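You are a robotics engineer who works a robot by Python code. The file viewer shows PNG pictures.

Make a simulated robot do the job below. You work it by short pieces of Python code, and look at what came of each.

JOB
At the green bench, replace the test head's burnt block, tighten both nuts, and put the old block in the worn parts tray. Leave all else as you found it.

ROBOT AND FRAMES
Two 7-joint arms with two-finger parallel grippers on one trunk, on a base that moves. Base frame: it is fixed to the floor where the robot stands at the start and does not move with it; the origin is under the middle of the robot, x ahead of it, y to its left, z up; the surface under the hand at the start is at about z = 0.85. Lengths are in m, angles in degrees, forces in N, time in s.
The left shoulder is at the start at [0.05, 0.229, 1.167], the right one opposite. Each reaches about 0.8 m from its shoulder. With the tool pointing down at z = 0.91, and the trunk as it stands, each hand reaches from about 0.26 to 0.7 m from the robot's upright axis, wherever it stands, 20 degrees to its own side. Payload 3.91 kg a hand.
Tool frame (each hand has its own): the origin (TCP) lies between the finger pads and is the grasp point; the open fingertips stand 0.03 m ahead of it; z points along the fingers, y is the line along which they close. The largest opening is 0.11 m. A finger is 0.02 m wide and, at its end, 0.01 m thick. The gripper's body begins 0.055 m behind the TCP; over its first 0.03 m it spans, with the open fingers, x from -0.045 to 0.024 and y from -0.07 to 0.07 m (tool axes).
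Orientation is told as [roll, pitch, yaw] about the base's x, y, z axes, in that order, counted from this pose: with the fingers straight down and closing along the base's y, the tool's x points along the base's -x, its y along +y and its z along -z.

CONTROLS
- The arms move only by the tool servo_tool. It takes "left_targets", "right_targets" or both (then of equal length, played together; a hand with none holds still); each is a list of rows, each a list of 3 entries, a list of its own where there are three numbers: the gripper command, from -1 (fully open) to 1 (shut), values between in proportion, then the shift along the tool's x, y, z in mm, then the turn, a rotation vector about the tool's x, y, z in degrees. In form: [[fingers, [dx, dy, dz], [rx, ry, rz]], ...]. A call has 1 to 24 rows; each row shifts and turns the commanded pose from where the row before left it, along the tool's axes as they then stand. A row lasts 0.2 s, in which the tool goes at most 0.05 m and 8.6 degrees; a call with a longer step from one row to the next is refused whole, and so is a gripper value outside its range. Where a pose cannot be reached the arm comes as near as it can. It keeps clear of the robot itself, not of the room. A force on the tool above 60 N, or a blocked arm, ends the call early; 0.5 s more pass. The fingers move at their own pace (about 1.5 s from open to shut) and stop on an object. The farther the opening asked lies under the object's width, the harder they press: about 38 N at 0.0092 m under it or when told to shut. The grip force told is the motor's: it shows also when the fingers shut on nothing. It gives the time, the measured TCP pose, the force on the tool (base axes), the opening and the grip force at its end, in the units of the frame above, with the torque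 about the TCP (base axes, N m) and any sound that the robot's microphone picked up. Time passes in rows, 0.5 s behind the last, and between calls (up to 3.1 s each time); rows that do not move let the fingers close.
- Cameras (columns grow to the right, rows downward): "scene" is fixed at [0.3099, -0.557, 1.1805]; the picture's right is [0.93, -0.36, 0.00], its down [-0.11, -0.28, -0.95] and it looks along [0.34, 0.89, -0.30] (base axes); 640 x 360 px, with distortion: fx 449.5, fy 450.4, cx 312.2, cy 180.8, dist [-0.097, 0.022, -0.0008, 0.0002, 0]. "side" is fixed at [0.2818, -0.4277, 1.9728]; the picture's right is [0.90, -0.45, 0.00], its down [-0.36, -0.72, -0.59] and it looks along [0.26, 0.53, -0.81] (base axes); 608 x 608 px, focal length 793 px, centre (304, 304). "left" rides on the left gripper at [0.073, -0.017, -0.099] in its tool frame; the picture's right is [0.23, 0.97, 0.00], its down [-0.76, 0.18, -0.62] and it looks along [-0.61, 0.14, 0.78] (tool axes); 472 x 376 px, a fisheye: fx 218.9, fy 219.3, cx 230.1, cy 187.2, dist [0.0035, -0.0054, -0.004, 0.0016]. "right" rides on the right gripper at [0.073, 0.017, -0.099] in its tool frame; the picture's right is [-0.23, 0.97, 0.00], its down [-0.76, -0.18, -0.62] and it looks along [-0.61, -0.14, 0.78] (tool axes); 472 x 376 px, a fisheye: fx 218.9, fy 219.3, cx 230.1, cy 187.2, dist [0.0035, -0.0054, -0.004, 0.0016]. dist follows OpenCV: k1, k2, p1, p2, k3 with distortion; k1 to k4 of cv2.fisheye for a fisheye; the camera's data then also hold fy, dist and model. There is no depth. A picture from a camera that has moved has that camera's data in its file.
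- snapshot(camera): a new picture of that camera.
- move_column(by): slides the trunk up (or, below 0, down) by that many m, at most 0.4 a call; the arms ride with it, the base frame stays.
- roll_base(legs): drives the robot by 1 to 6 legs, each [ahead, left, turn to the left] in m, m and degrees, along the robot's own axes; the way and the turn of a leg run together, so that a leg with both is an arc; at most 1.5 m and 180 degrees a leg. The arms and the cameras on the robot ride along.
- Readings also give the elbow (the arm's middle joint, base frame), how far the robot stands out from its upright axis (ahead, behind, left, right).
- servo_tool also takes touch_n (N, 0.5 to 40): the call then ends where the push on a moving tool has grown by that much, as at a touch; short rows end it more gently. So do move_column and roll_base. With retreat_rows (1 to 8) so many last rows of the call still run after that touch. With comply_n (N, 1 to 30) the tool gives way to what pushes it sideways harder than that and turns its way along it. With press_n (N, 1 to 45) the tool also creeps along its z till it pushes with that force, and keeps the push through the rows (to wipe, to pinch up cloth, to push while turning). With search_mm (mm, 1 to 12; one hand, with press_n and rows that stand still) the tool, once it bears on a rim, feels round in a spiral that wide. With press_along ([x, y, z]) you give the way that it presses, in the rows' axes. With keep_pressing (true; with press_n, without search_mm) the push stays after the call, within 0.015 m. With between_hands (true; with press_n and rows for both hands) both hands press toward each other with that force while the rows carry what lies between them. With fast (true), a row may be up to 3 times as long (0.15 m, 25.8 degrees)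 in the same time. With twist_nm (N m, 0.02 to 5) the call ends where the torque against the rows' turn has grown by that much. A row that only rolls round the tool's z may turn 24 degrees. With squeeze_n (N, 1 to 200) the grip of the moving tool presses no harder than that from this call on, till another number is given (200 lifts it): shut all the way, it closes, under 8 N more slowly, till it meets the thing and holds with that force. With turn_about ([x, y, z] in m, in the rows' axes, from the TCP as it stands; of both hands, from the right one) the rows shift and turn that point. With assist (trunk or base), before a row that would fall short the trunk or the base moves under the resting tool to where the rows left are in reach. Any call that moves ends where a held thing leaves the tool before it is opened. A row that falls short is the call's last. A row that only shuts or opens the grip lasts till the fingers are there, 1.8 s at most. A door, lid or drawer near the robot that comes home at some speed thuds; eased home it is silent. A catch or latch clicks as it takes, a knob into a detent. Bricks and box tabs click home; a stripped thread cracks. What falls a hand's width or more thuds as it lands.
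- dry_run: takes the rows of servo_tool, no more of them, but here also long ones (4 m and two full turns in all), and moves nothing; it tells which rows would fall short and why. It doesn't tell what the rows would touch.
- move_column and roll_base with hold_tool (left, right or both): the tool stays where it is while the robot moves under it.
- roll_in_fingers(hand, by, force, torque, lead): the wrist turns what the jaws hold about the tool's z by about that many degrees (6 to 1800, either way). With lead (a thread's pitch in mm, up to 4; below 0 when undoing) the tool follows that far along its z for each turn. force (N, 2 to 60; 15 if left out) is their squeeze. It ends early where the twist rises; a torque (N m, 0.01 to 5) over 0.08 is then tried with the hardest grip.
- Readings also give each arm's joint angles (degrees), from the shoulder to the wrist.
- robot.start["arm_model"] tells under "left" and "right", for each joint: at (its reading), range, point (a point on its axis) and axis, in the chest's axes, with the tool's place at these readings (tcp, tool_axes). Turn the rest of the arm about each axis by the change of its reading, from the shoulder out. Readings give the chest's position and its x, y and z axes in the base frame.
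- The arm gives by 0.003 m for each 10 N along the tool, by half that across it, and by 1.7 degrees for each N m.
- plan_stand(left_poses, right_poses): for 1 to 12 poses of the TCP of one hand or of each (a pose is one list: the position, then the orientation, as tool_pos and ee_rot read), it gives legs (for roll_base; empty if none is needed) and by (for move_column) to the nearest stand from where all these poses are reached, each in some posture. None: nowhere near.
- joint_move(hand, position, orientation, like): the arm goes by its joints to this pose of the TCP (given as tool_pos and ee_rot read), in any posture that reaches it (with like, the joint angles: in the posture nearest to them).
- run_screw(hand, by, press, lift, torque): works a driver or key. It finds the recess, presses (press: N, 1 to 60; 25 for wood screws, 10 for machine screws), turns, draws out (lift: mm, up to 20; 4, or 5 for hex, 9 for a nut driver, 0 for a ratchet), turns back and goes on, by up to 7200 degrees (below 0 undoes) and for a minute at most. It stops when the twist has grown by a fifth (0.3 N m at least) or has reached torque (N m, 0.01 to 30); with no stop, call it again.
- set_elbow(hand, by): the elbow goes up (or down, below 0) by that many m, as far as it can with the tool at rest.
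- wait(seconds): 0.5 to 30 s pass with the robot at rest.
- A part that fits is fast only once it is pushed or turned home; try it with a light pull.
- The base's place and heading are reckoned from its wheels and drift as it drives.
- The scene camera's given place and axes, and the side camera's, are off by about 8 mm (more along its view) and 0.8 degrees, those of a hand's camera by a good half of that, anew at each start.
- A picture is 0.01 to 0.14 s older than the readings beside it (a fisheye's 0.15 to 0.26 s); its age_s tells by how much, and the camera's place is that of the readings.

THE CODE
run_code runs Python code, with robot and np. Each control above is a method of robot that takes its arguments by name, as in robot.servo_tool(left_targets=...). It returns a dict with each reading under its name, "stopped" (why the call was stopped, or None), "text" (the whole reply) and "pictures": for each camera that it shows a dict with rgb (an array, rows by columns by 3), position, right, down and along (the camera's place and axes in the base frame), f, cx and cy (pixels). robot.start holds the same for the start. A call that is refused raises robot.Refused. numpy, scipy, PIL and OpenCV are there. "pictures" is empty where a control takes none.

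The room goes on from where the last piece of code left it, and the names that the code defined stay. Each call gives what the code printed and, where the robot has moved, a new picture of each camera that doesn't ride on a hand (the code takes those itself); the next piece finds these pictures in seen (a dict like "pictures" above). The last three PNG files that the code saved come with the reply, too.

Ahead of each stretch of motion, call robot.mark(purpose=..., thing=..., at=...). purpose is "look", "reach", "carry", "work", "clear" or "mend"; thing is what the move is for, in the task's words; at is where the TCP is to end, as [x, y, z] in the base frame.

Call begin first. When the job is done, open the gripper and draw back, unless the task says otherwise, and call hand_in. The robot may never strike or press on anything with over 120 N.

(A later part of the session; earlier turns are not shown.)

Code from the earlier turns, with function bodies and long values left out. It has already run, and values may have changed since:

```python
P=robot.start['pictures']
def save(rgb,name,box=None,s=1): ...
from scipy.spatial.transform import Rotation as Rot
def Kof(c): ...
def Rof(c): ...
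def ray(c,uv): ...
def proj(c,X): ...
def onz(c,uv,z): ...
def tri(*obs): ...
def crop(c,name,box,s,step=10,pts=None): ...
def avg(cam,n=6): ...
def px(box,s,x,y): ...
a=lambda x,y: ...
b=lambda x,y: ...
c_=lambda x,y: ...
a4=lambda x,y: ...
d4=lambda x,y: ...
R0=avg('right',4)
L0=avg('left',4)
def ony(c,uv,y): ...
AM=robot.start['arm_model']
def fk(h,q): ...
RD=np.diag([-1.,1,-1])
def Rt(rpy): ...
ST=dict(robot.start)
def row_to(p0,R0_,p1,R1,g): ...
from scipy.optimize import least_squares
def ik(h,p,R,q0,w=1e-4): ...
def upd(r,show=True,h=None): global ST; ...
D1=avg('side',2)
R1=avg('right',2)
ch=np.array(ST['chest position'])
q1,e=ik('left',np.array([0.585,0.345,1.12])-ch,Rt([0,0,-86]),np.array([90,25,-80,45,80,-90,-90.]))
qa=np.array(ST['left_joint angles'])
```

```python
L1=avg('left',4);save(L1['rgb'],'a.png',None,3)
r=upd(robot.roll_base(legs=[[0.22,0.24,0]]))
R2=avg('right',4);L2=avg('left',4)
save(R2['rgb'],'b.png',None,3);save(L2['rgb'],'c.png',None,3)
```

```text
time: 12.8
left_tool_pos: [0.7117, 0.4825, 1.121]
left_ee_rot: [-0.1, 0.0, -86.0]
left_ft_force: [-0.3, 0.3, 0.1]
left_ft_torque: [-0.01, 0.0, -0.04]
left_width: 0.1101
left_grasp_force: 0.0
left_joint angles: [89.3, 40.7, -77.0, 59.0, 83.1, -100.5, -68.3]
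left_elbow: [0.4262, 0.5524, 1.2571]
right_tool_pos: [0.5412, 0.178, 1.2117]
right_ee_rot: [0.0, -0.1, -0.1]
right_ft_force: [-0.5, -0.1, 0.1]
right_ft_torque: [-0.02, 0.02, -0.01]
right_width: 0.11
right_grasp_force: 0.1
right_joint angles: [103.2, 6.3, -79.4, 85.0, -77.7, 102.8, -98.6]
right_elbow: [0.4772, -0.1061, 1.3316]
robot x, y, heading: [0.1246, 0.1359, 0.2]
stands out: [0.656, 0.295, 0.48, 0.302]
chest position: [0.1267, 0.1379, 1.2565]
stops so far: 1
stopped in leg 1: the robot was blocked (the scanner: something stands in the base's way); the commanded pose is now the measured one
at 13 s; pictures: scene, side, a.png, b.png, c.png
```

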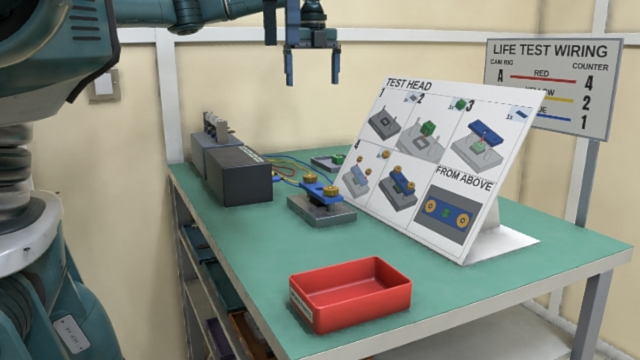

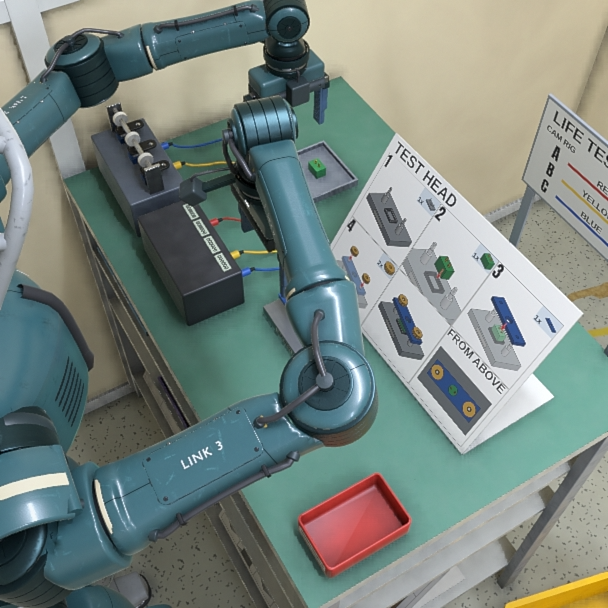

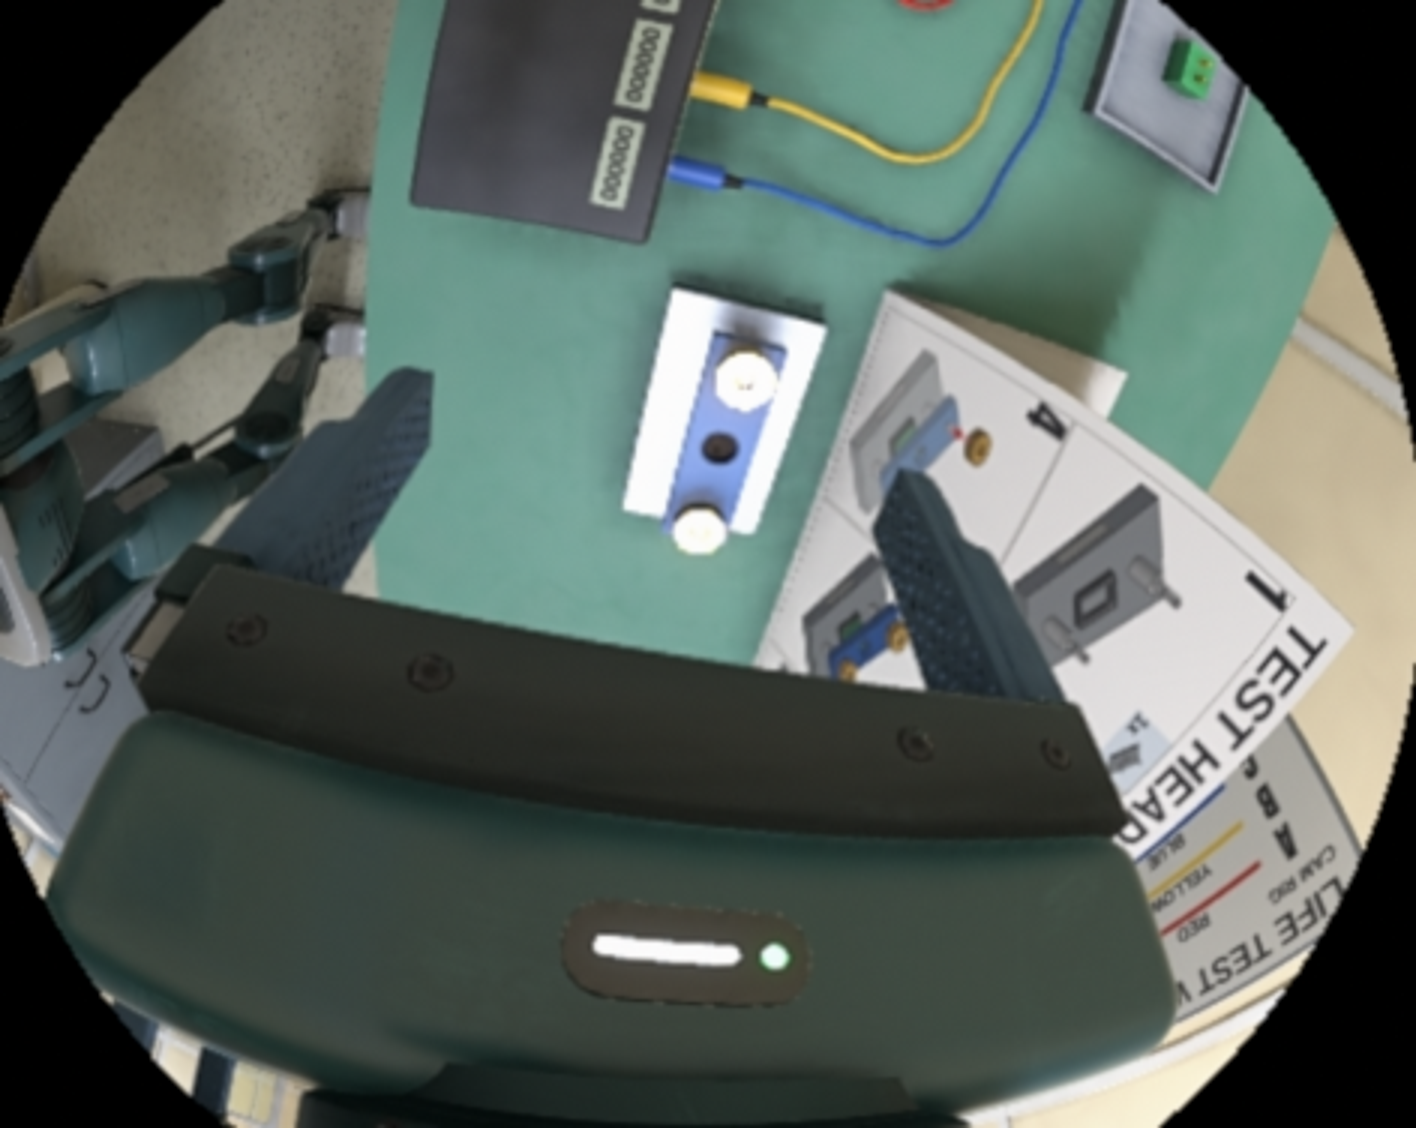

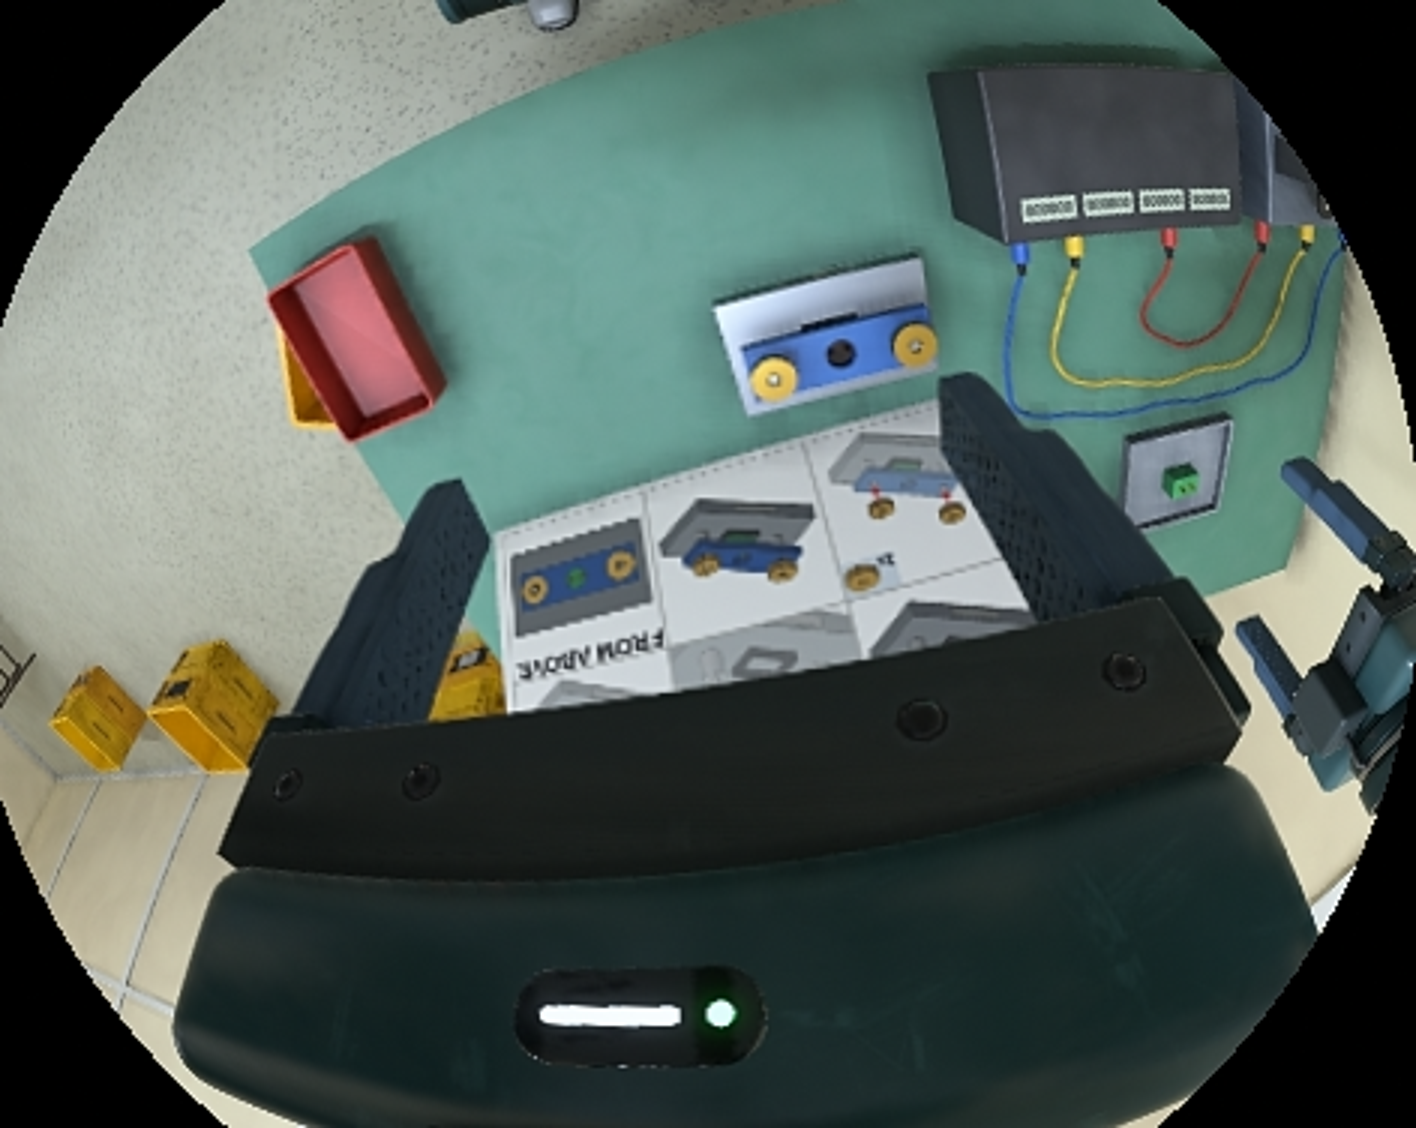

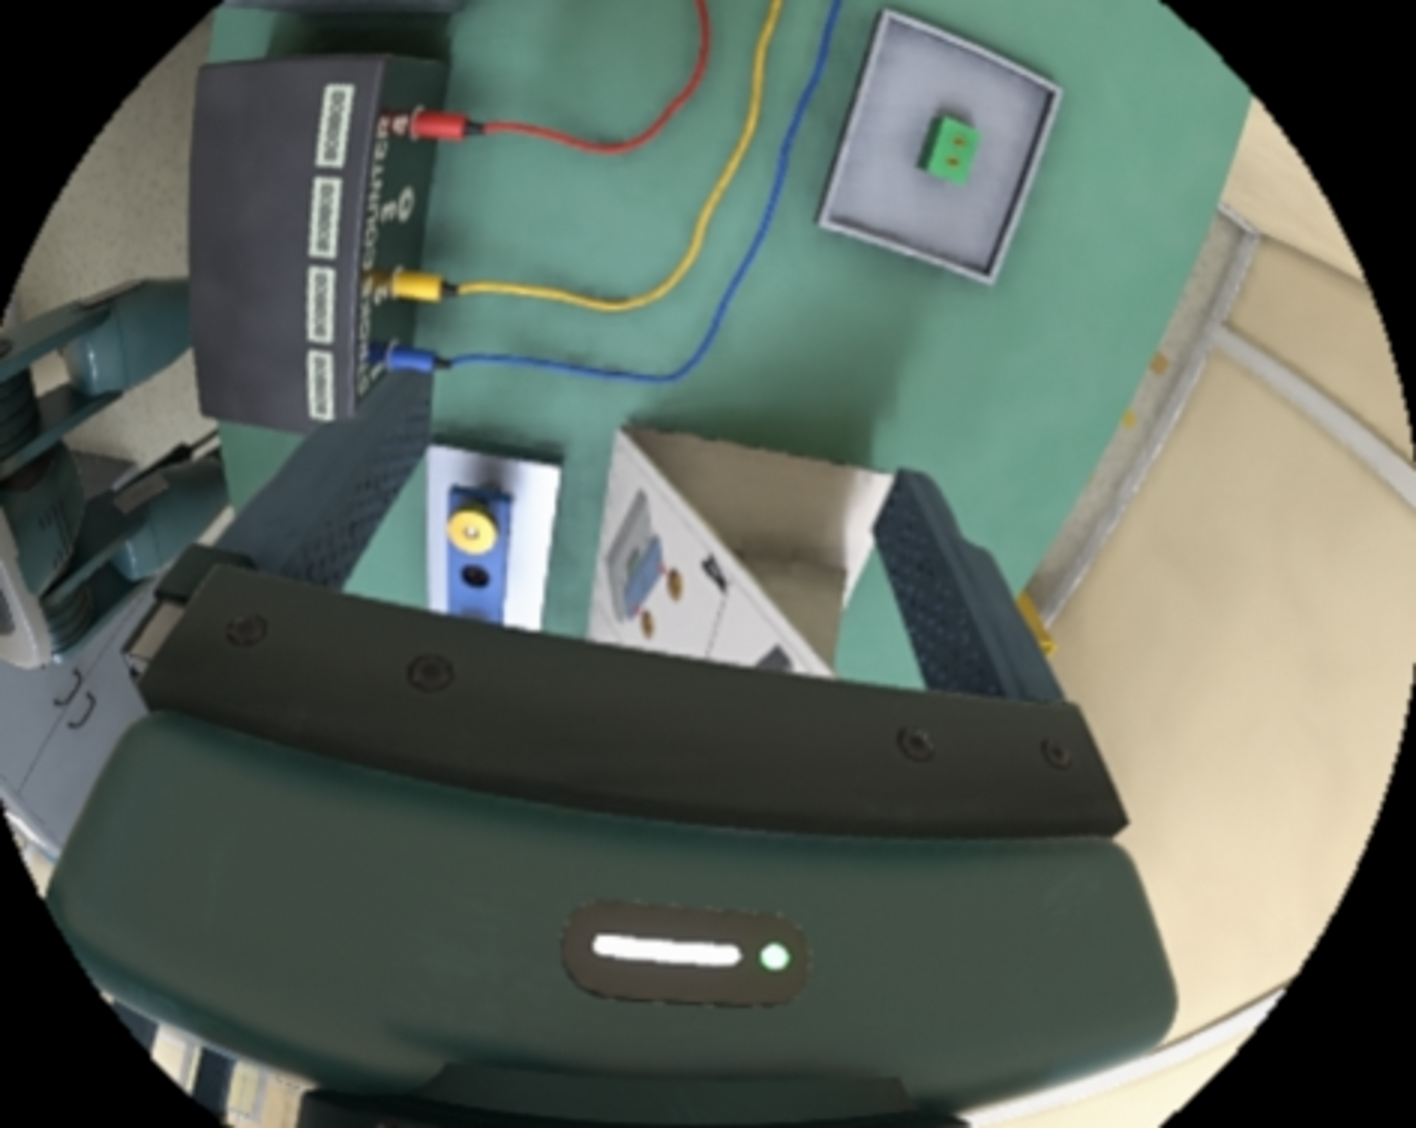

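```python
robot.mark(purpose='reach',thing='test head: finish taking the stand along the bench',at=[0.53,0.29,1.14])
r=upd(robot.roll_base(legs=[[-0.014,0.11,0]]))
if not r['stopped']:
    r=upd(robot.move_column(by=-0.07))
R3=avg('right',4);L3=avg('left',4)
save(R3['rgb'],'b.png',None,3);save(L3['rgb'],'c.png',None,3)
```

```text
time: 14.7
left_tool_pos: [0.6979, 0.5919, 1.12]
left_ee_rot: [-0.2, -0.1, -86.0]
left_ft_force: [0.6, -0.1, -1.0]
left_ft_torque: [-0.03, 0.0, 0.02]
left_width: 0.1101
left_grasp_force: 0.0
left_joint angles: [89.3, 40.6, -77.0, 59.0, 83.1, -100.5, -68.3]
left_elbow: [0.4129, 0.6654, 1.2589]
right_tool_pos: [0.5283, 0.2897, 1.2116]
right_ee_rot: [0.0, -0.1, -0.1]
right_ft_force: [-0.6, -0.3, 0.2]
right_ft_torque: [-0.01, 0.03, 0.02]
right_width: 0.11
right_grasp_force: 0.1
right_joint angles: [103.2, 6.3, -79.4, 85.0, -77.7, 102.8, -98.6]
right_elbow: [0.4644, 0.0034, 1.3286]
robot x, y, heading: [0.1151, 0.2485, -0.4]
stands out: [0.656, 0.295, 0.481, 0.301]
chest position: [0.1123, 0.2474, 1.2567]
stops so far: 1
time: 16.1
left_tool_pos: [0.6982, 0.5915, 1.0512]
left_ee_rot: [-0.1, 0.0, -86.0]
left_ft_force: [-0.3, -0.2, 0.3]
left_ft_torque: [0.0, -0.02, 0.04]
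left_width: 0.1101
left_grasp_force: 0.0
left_joint angles: [89.2, 40.7, -76.8, 59.1, 82.9, -100.5, -68.3]
left_elbow: [0.4133, 0.664, 1.1886]
right_tool_pos: [0.5274, 0.2866, 1.1431]
right_ee_rot: [0.0, -0.1, -0.1]
right_ft_force: [-0.6, 0.0, 0.7]
right_ft_torque: [-0.02, -0.01, 0.0]
right_width: 0.11
right_grasp_force: 0.0
right_joint angles: [102.9, 6.2, -79.2, 85.0, -78.0, 103.0, -98.6]
right_elbow: [0.4661, 0.0029, 1.2651]
robot x, y, heading: [0.115, 0.2488, -0.4]
stands out: [0.656, 0.295, 0.48, 0.302]
chest position: [0.1119, 0.2477, 1.188]
stops so far: 1
at 16 s; pictures: scene, side, b.png, c.png
```

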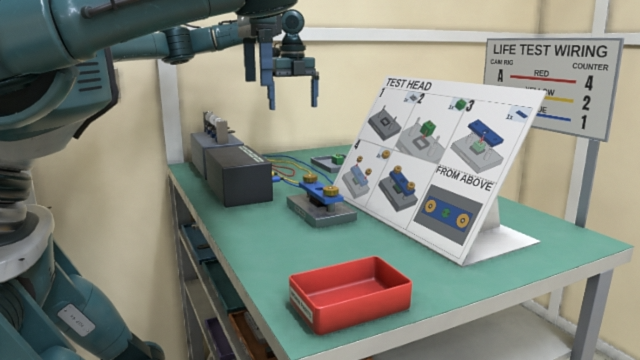

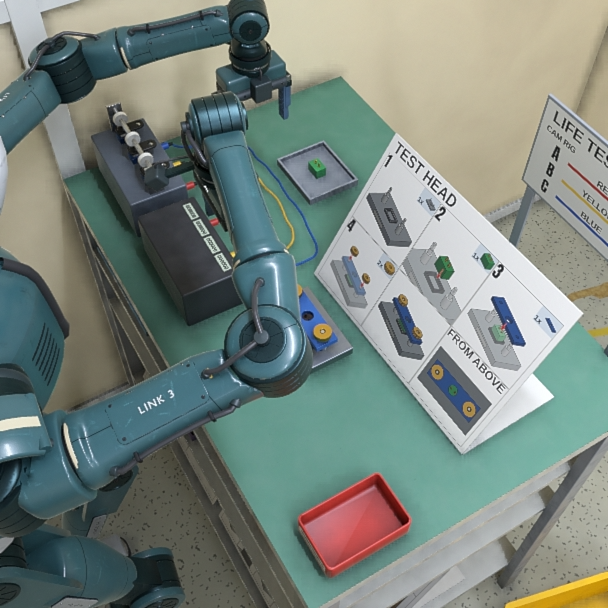

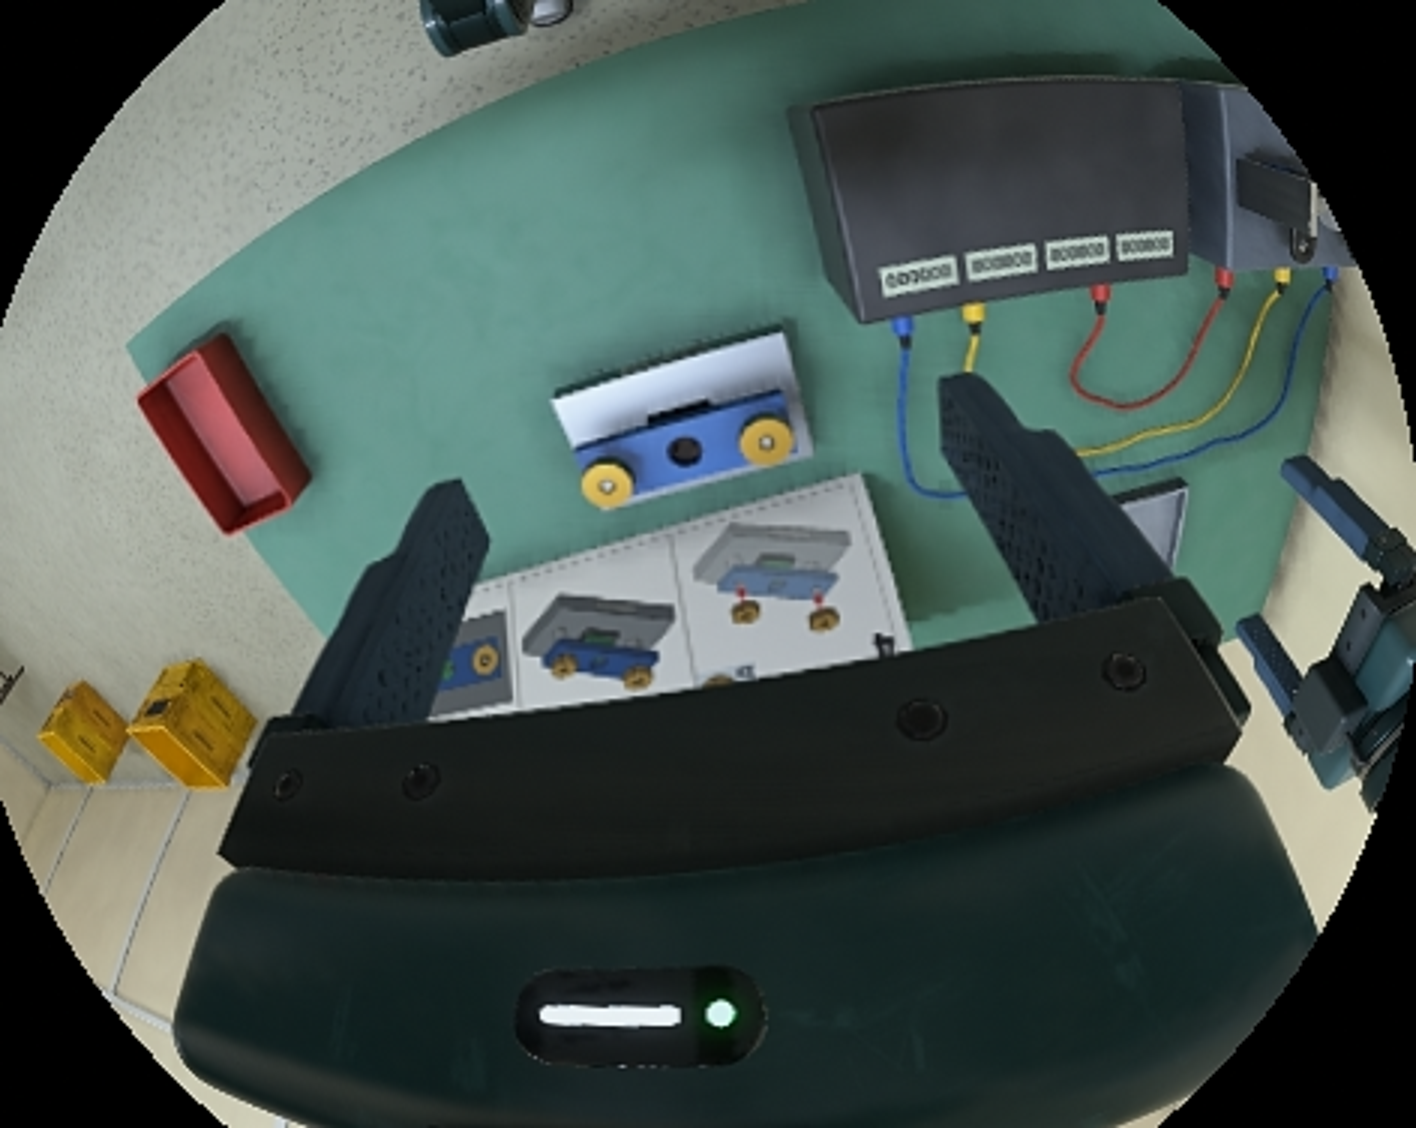

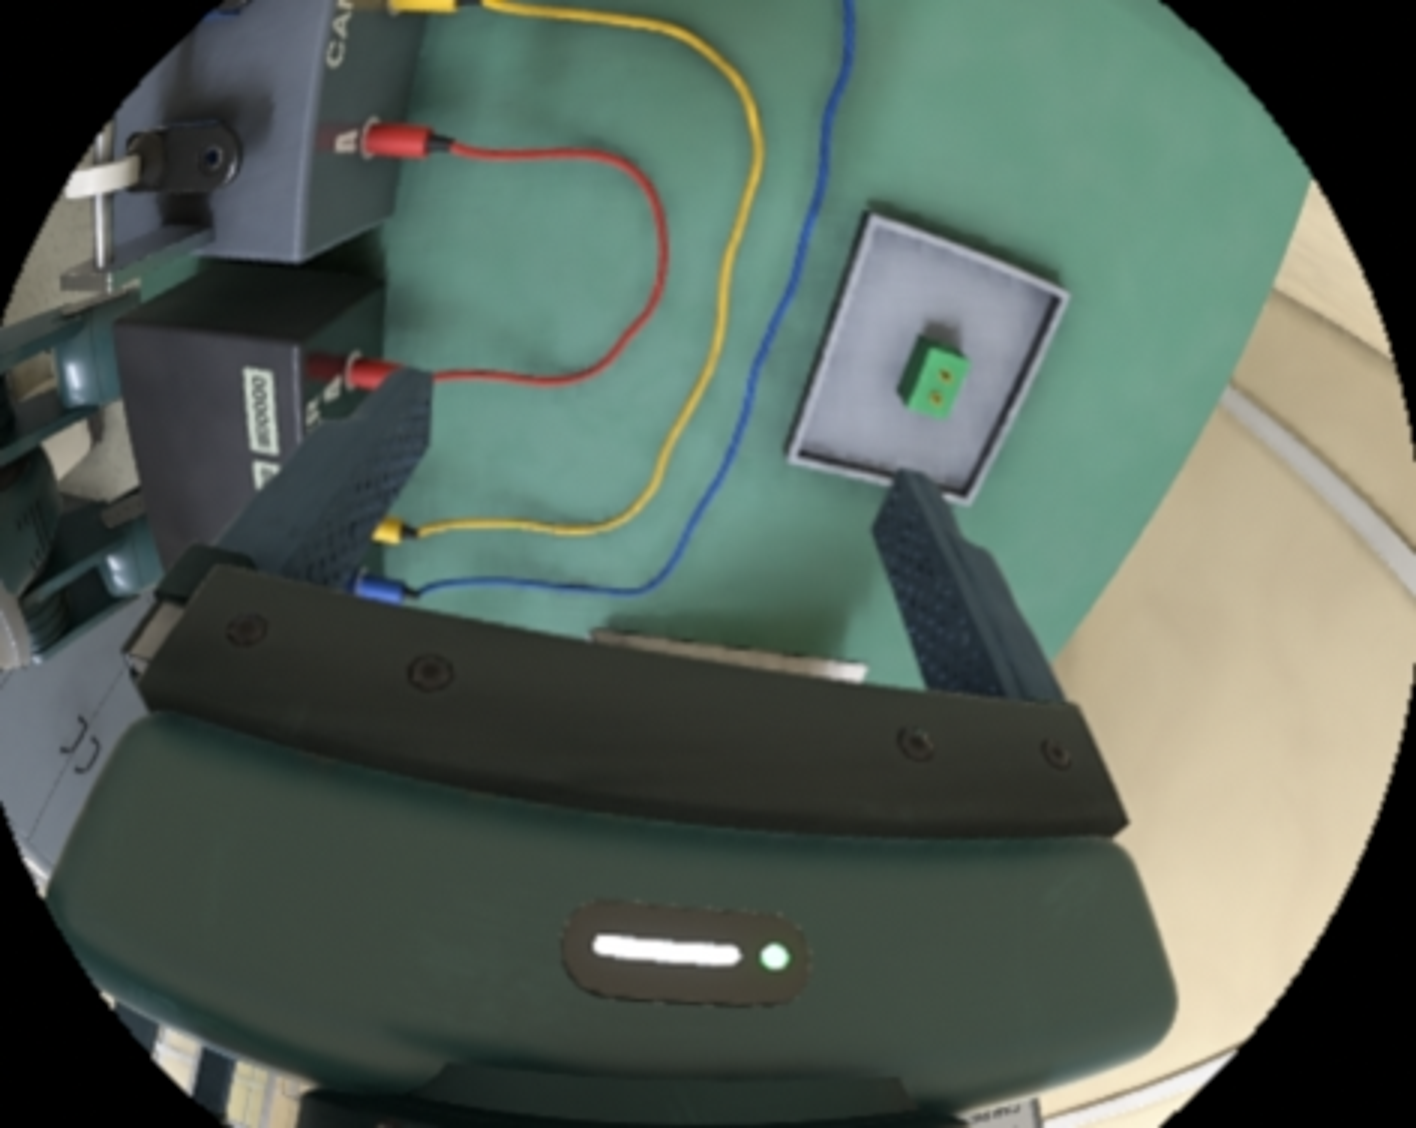

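```python
def nut_edge(c,uv0,rad,n=72,feat=None):
    # radial edge of the bright yellow top face
    im=np.asarray(c['rgb'],np.float32); f=im[...,0]-im[...,2]*0.9 if feat is None else feat(im)
    pts=[]
    for th in np.linspace(0,2*np.pi,n,endpoint=False):
        rs=np.arange(0.55*rad,1.45*rad,0.1);xs=(uv0[0]+rs*np.cos(th)).astype(np.float32);ys=(uv0[1]+rs*np.sin(th)).astype(np.float32)
        from scipy.ndimage import map_coordinates,gaussian_filter1d
        v=map_coordinates(f,[ys,xs],order=1);g=gaussian_filter1d(v,6,order=1);i=np.argmin(g);pts.append((xs[i],ys[i]))
    return np.array(pts,float)
def circ(Q):
    m=Q.mean(0);s=least_squares(lambda p:np.hypot(Q[:,0]-p[0],Q[:,1]-p[1])-p[2],[m[0],m[1],0.015],loss='cauchy',f_scale=0.0002);return s.x,np.median(np.abs(s.fun))
for nm,c,us,rad in [('R2',R2,[(774,380),(915,345)],7.5),('R3',R3,[(607,486),(767,442)],8.3),('L2',L2,[(472,531)],7.5)]:
    for u in us:
        e=nut_edge(c,np.array(u)/3-.5,rad)
        print(nm,[circ(onz(c,e,z))[0] for z in (0.905,0.915)])
t=lambda u:np.array(u)/3-.5
print(tri((R2,t((774,380))),(R3,t((607,486))),(L1,t((699,530)))))
print(tri((R2,t((915,345))),(R3,t((767,442))),(L1,t((746,381))),(L2,t((472,531)))))
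crop(R3,'a.png',(115,145,185,215),14);crop(R3,'b.png',(295,110,365,180),14)
def camtool(c,st,h):
    p=np.array(st[h+'_tool_pos']);R=Rt(st[h+'_ee_rot']);return R.T@(c['position']-p),R.T@Rof(c)
print(camtool(R3,ST,'right'),camtool(R0,robot.start,'right'),camtool(L3,ST,'left'),camtool(L0,robot.start,'left'),sep='\n')
print(ST['right_tool_pos'],ST['right_ee_rot'])
```

```text
R2 [array([0.6443, 0.2104, 0.0154]), array([0.6399, 0.21  , 0.015 ])]
R2 [array([0.6374, 0.3084, 0.0154]), array([0.6332, 0.3056, 0.015 ])]
R3 [array([0.6459, 0.2078, 0.0155]), array([0.6402, 0.2106, 0.015 ])]
R3 [array([0.6387, 0.3065, 0.0154]), array([0.6332, 0.3064, 0.0149])]
L2 [array([0.6285, 0.2963, 0.0163]), array([0.6305, 0.3044, 0.0158])]
(array([0.6346, 0.2116, 0.9208]), [array([ 0.8, -1.6]), array([-0.8, -1. ]), array([2.3, 1.8])])
(array([0.6295, 0.3057, 0.9176]), [array([ 0.4, -1.1]), array([-0.8, -1. ]), array([2.7, 0.3]), array([-0.4,  0.7])])
(array([ 0.073 ,  0.0183, -0.0982]), array([[-0.2268, -0.7621, -0.6064],
       [ 0.9739, -0.1778, -0.1408],
       [-0.0005, -0.6225,  0.7826]]))
(array([ 0.0726,  0.0173, -0.0994]), array([[-0.2266, -0.7627, -0.6058],
       [ 0.974 , -0.1772, -0.1412],
       [ 0.0003, -0.622 ,  0.783 ]]))
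(array([ 0.0726, -0.0185, -0.0997]), array([[ 0.2266, -0.7598, -0.6094],
       [ 0.974 ,  0.1764,  0.1421],
       [-0.0005, -0.6257,  0.78  ]]))
(array([ 0.0734, -0.0175, -0.0991]), array([[ 0.2257, -0.7629, -0.6058],
       [ 0.9742,  0.1751,  0.1424],
       [-0.0026, -0.6224,  0.7827]]))
[0.5274, 0.2866, 1.1431] [0.0, -0.1, -0.1]
at 16 s; pictures: a.png, b.png
```

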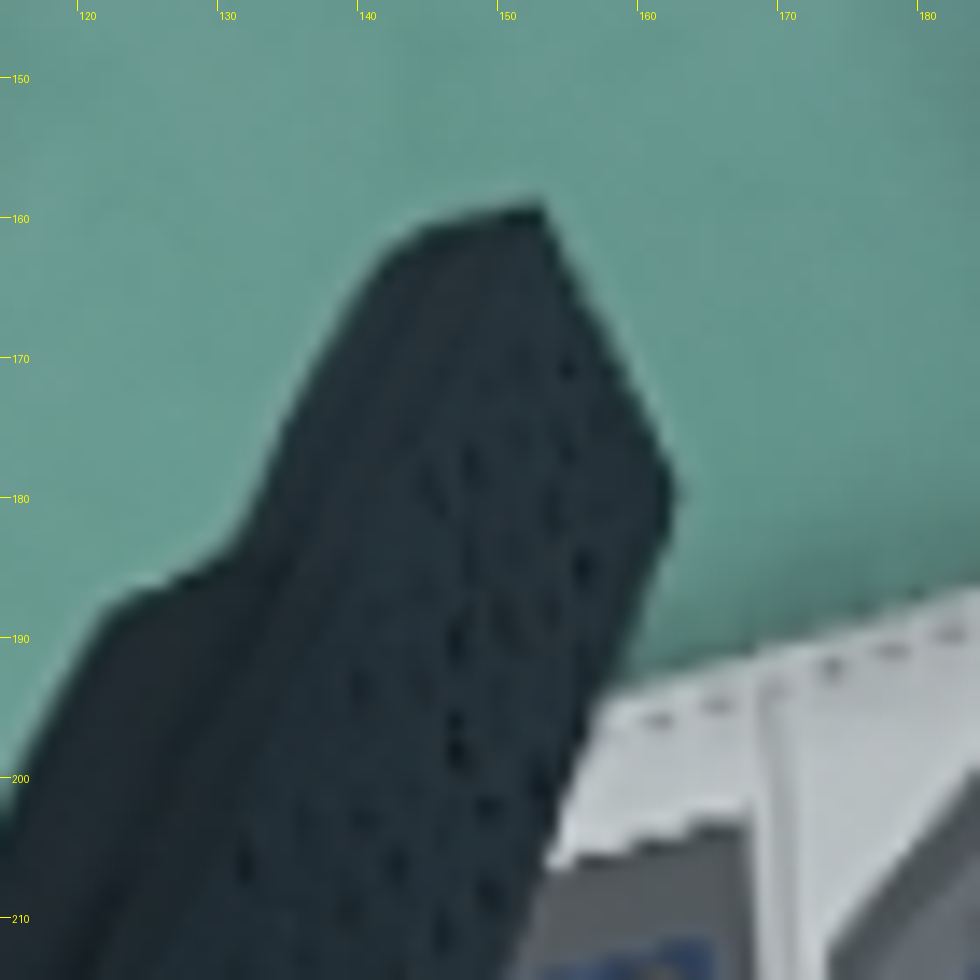

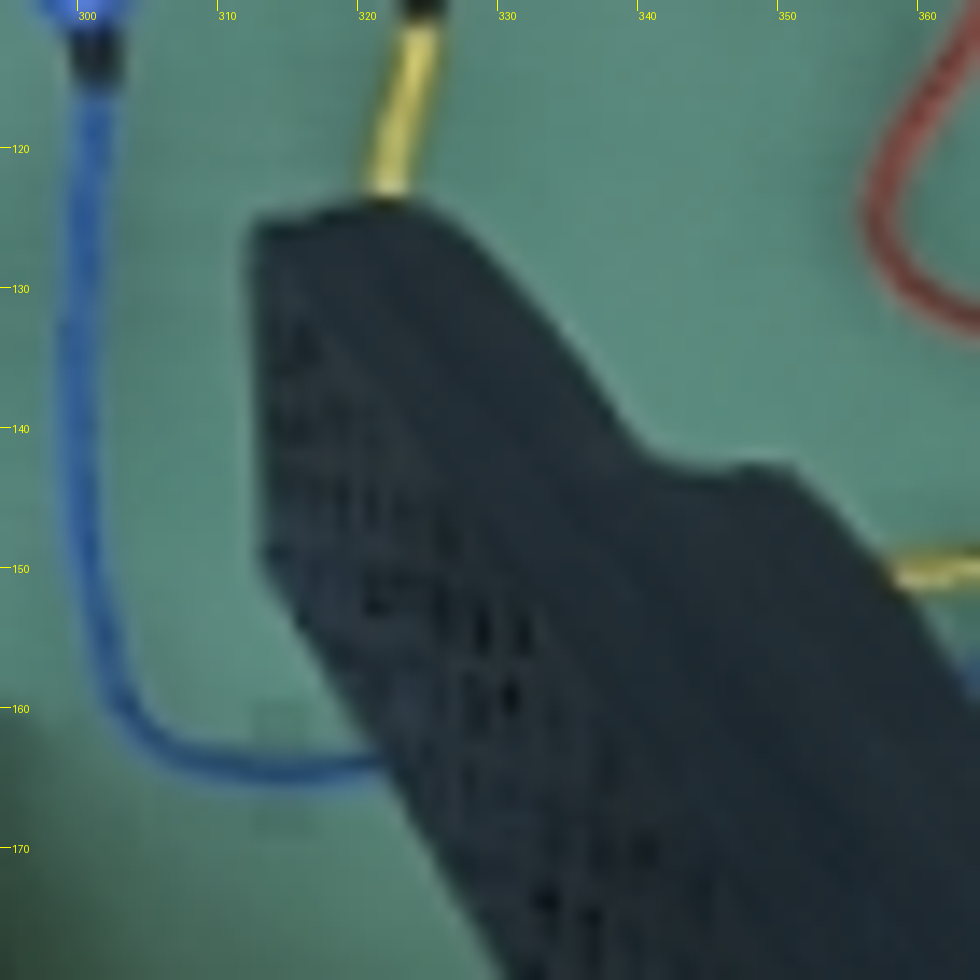

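```python
def orth(M):
    U,_,Vt=np.linalg.svd(M);return U@Vt
MNT={}
for h,y in (('right',0.017),('left',-0.017)):
    Rtool=orth(np.array(AM[h]['tool_axes']).T); MNT[h]=(np.array([0.073,y,-0.099]),Rtool.T@Rof(P[h]))
def toolpose(c,h):
    R=Rof(c)@MNT[h][1].T; return c['position']-R@MNT[h][0],R
def rpy(R): return Rot.from_matrix(R@RD).as_euler('xyz',degrees=True)
def camin(h,dp=np.zeros(3),dr=np.zeros(3),pose=None,base=None):
    c=dict(base if base is not None else P[h]);p=MNT[h][0]+dp;R=Rot.from_rotvec(dr).as_matrix()@MNT[h][1]
    if pose is not None: p=pose[0]+pose[1]@p;R=pose[1]@R
    c['position']=p;c['right'],c['down'],c['along']=R.T;return c
ct=camin('right')
FR=[((153.2,158.7),1,-1,0.11),((163.2,179.7),-1,-1,0.11),((312.1,125.2),1,1,0.11),((313.1,149.8),-1,1,0.11)]
for f in FR: print(onz(ct,f[0],0.03))
for c in (R2,R3):
    p,R=toolpose(c,'right');print(p,rpy(R))
CP={'right':toolpose(R3,'right'),'left':toolpose(L3,'left')};G={'right':-1.,'left':-1.}
def gw(w): return 1-2*w/0.11
from scipy.interpolate import PchipInterpolator
def plan(h,wps,g=None,v=0.04,w=7.5,n=None,hold=0):
    # smooth rows through waypoints [(pos,rpy or None),...]
    p0,R0_=CP[h];ps=[p0];rs=[np.zeros(3)];R=R0_
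    for p,o in wps:
        if o is not None: R=Rt(o) if np.ndim(o)==1 else o
        ps.append(np.array(p,float));rs.append(Rot.from_matrix(R0_.T@R).as_rotvec(degrees=True))
    ps=np.array(ps);rs=np.array(rs)
    d=np.maximum(np.maximum(np.linalg.norm(np.diff(ps,axis=0),axis=1)/v,np.linalg.norm(np.diff(rs,axis=0),axis=1)/w),1e-3);s=np.r_[0,np.cumsum(d)]
    f=PchipInterpolator(s,np.c_[ps,rs])
    if n is None: n=int(min(24-hold,max(1,np.ceil(s[-1]*1.25))))
    t=np.linspace(0,1,n+1);t=t-0.25*np.sin(2*np.pi*t)/(2*np.pi)
    Y=f(t*s[-1]);rows=[];pp,RR=p0,R0_
    for i in range(1,n+1):
        p=Y[i,:3];R=R0_@Rot.from_rotvec(Y[i,3:],degrees=True).as_matrix()
        gg=G[h] if g is None else (g(i/n) if callable(g) else g)
        rows.append(row_to(pp,RR,p,R,gg));pp,RR=p,R
    rows+=[[rows[-1][0],[0,0,0],[0,0,0]]]*hold
    return rows,(pp,RR)
def look(h,n=4):
    c=avg(h,n);c['pose']=toolpose(c,h);c['w']=ST[h+'_width'];return c
def sync(h):
    c=robot.snapshot(camera=h)['pictures'][h];CP[h]=toolpose(c,h);return CP[h]
def go(h,wps,g=None,v=0.04,w=7.5,n=None,hold=0,dry=True,**kw):
    rows,end=plan(h,wps,g,v,w,n,hold)
    if dry:
        t=robot.dry_run(**{h+'_targets':rows})['text']
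        if 'fall short' in t and 'no row' not in t.lower(): print('DRY:',t); raise RuntimeError('dry run')
    r=robot.servo_tool(**{h+'_targets':rows},**kw);upd(r,h=h);CP[h]=end;G[h]=rows[-1][0]
    c=robot.snapshot(camera=h)['pictures'][h];p,R=toolpose(c,h);print('cam-derived',p,rpy(R).round(2),'cmd',end[0])
    if r['stopped'] or 'press_n' in kw or 'comply_n' in kw: CP[h]=(p,R)
    return r
rows,_=plan('right',[([0.615,0.222,1.02],[0,0,-55])],gw(0.05))
print(robot.dry_run(right_targets=rows)['text'])
```

```text
[ 0.0108 -0.0539  0.03  ]
[-0.0084 -0.0541  0.03  ]
[0.0113 0.0576 0.03  ]
[-0.0076  0.0576  0.03  ]
[0.5413 0.1781 1.2112] [ 0.0997 -0.099  -0.1343]
[0.5275 0.288  1.1423] [ 0.0722 -0.1238 -0.0743]
every row is in reach
at 16 s; pictures: scene, side
```

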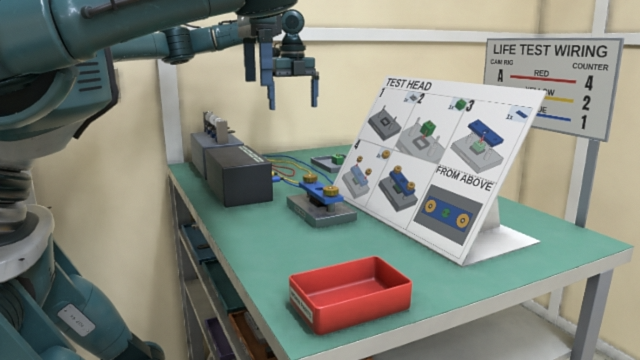

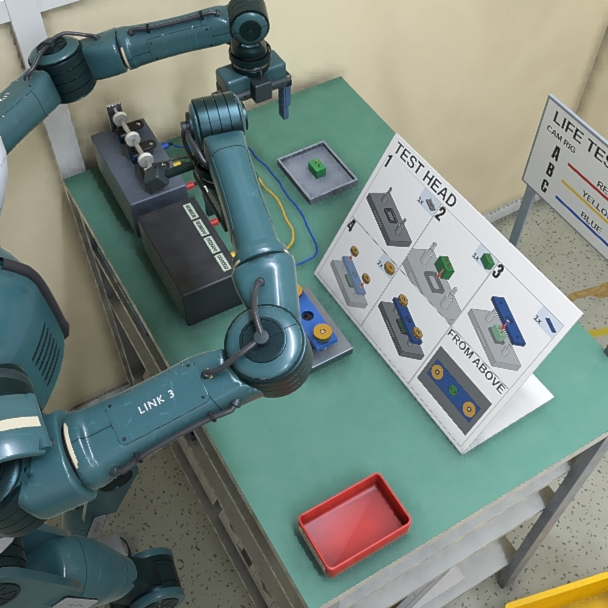

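```python
R3['pose']=toolpose(R3,'right');L3['pose']=toolpose(L3,'left')
robot.mark(purpose='reach',thing='near nut',at=[0.637,0.21,0.934])
go('right',[([0.615,0.222,1.02],[0,0,-55])],gw(0.05))
R4=look('right');save(R4['rgb'],'a.png',None,3)
```

```text
time: 18.5
right_tool_pos: [0.6151, 0.223, 1.02]
right_ee_rot: [-0.3, -0.1, -55.3]
right_ft_force: [-0.5, 0.4, 0.2]
right_ft_torque: [-0.02, 0.04, -0.01]
right_width: 0.0501
right_grasp_force: 0.0
right_joint angles: [95.3, 13.9, -93.6, 78.2, -84.4, 89.0, -60.7]
right_elbow: [0.4665, -0.0387, 1.2124]
right joints allow a turn about the tool's z of: [230.0, -110.0]
chest position: [0.1134, 0.2466, 1.1875]
stops so far: 1
cam-derived [0.6155 0.2228 1.0196] [ -0.22  -0.11 -55.24] cmd [0.615 0.222 1.02 ]
at 19 s; pictures: scene, side, a.png
```

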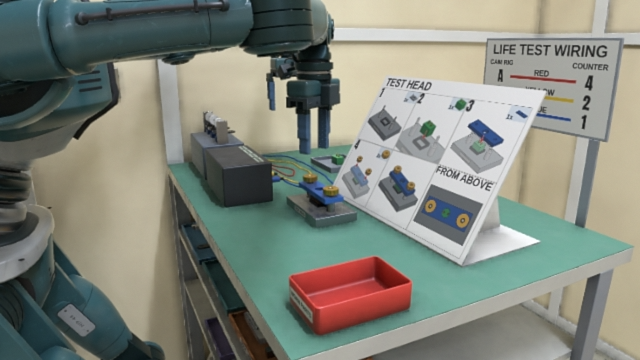

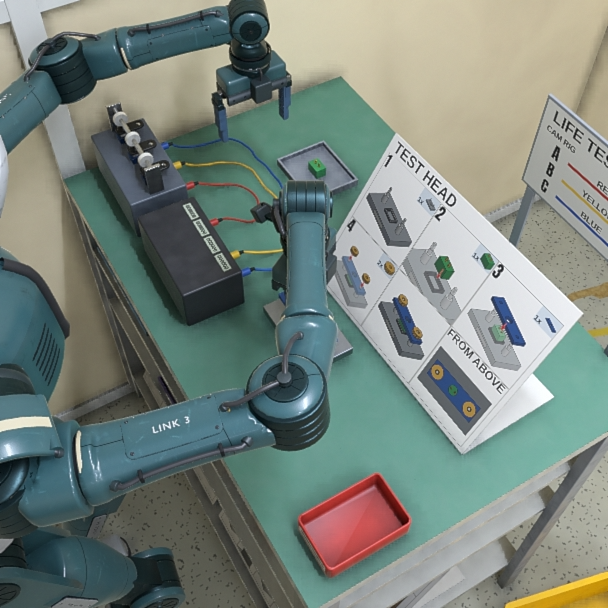

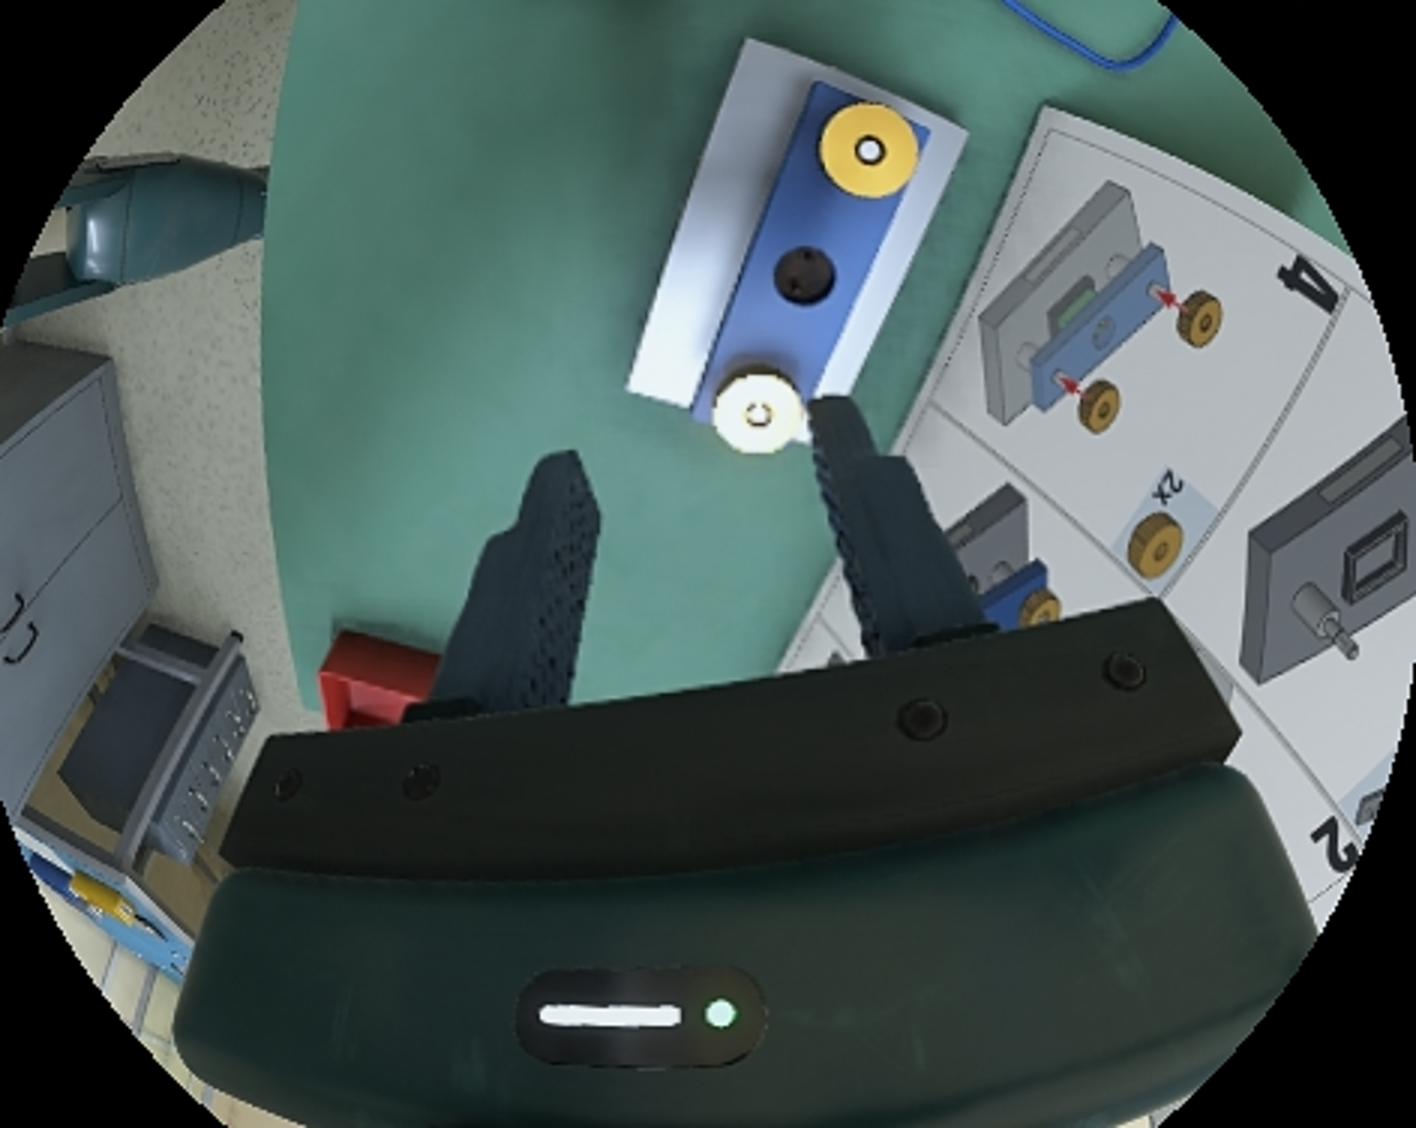

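```python
print(tri((R3,t((607,486))) if False else (R3,np.array((607,486))/3-.5),(R4,np.array((759,413))/3-.5)))
go('right',[([0.638,0.210,0.962],[0,0,-86])],gw(0.05))
R5=look('right');save(R5['rgb'],'a.png',None,3)
crop(R4,'b.png',(170,0,340,190),7);crop(R5,'c.png',(150,0,320,210),7)
```

```text
(array([0.6475, 0.2065, 0.903 ]), [array([-0.3,  0.2]), array([ 0. , -0.6])])
time: 20.1
right_tool_pos: [0.6389, 0.2116, 0.9624]
right_ee_rot: [-0.1, -0.2, -85.9]
right_ft_force: [0.1, -0.9, 0.8]
right_ft_torque: [0.0, 0.0, 0.0]
right_width: 0.0501
right_grasp_force: 0.1
right_joint angles: [90.1, 13.3, -96.9, 72.7, -87.9, 83.6, -34.9]
right_elbow: [0.4671, -0.0355, 1.1849]
right joints allow a turn about the tool's z of: [210.0, -130.0]
chest position: [0.1134, 0.2467, 1.1874]
stops so far: 1
cam-derived [0.6381 0.2101 0.9619] [ -0.14  -0.15 -85.95] cmd [0.638 0.21  0.962]
at 20 s; pictures: scene, side, a.png, b.png, c.png
```

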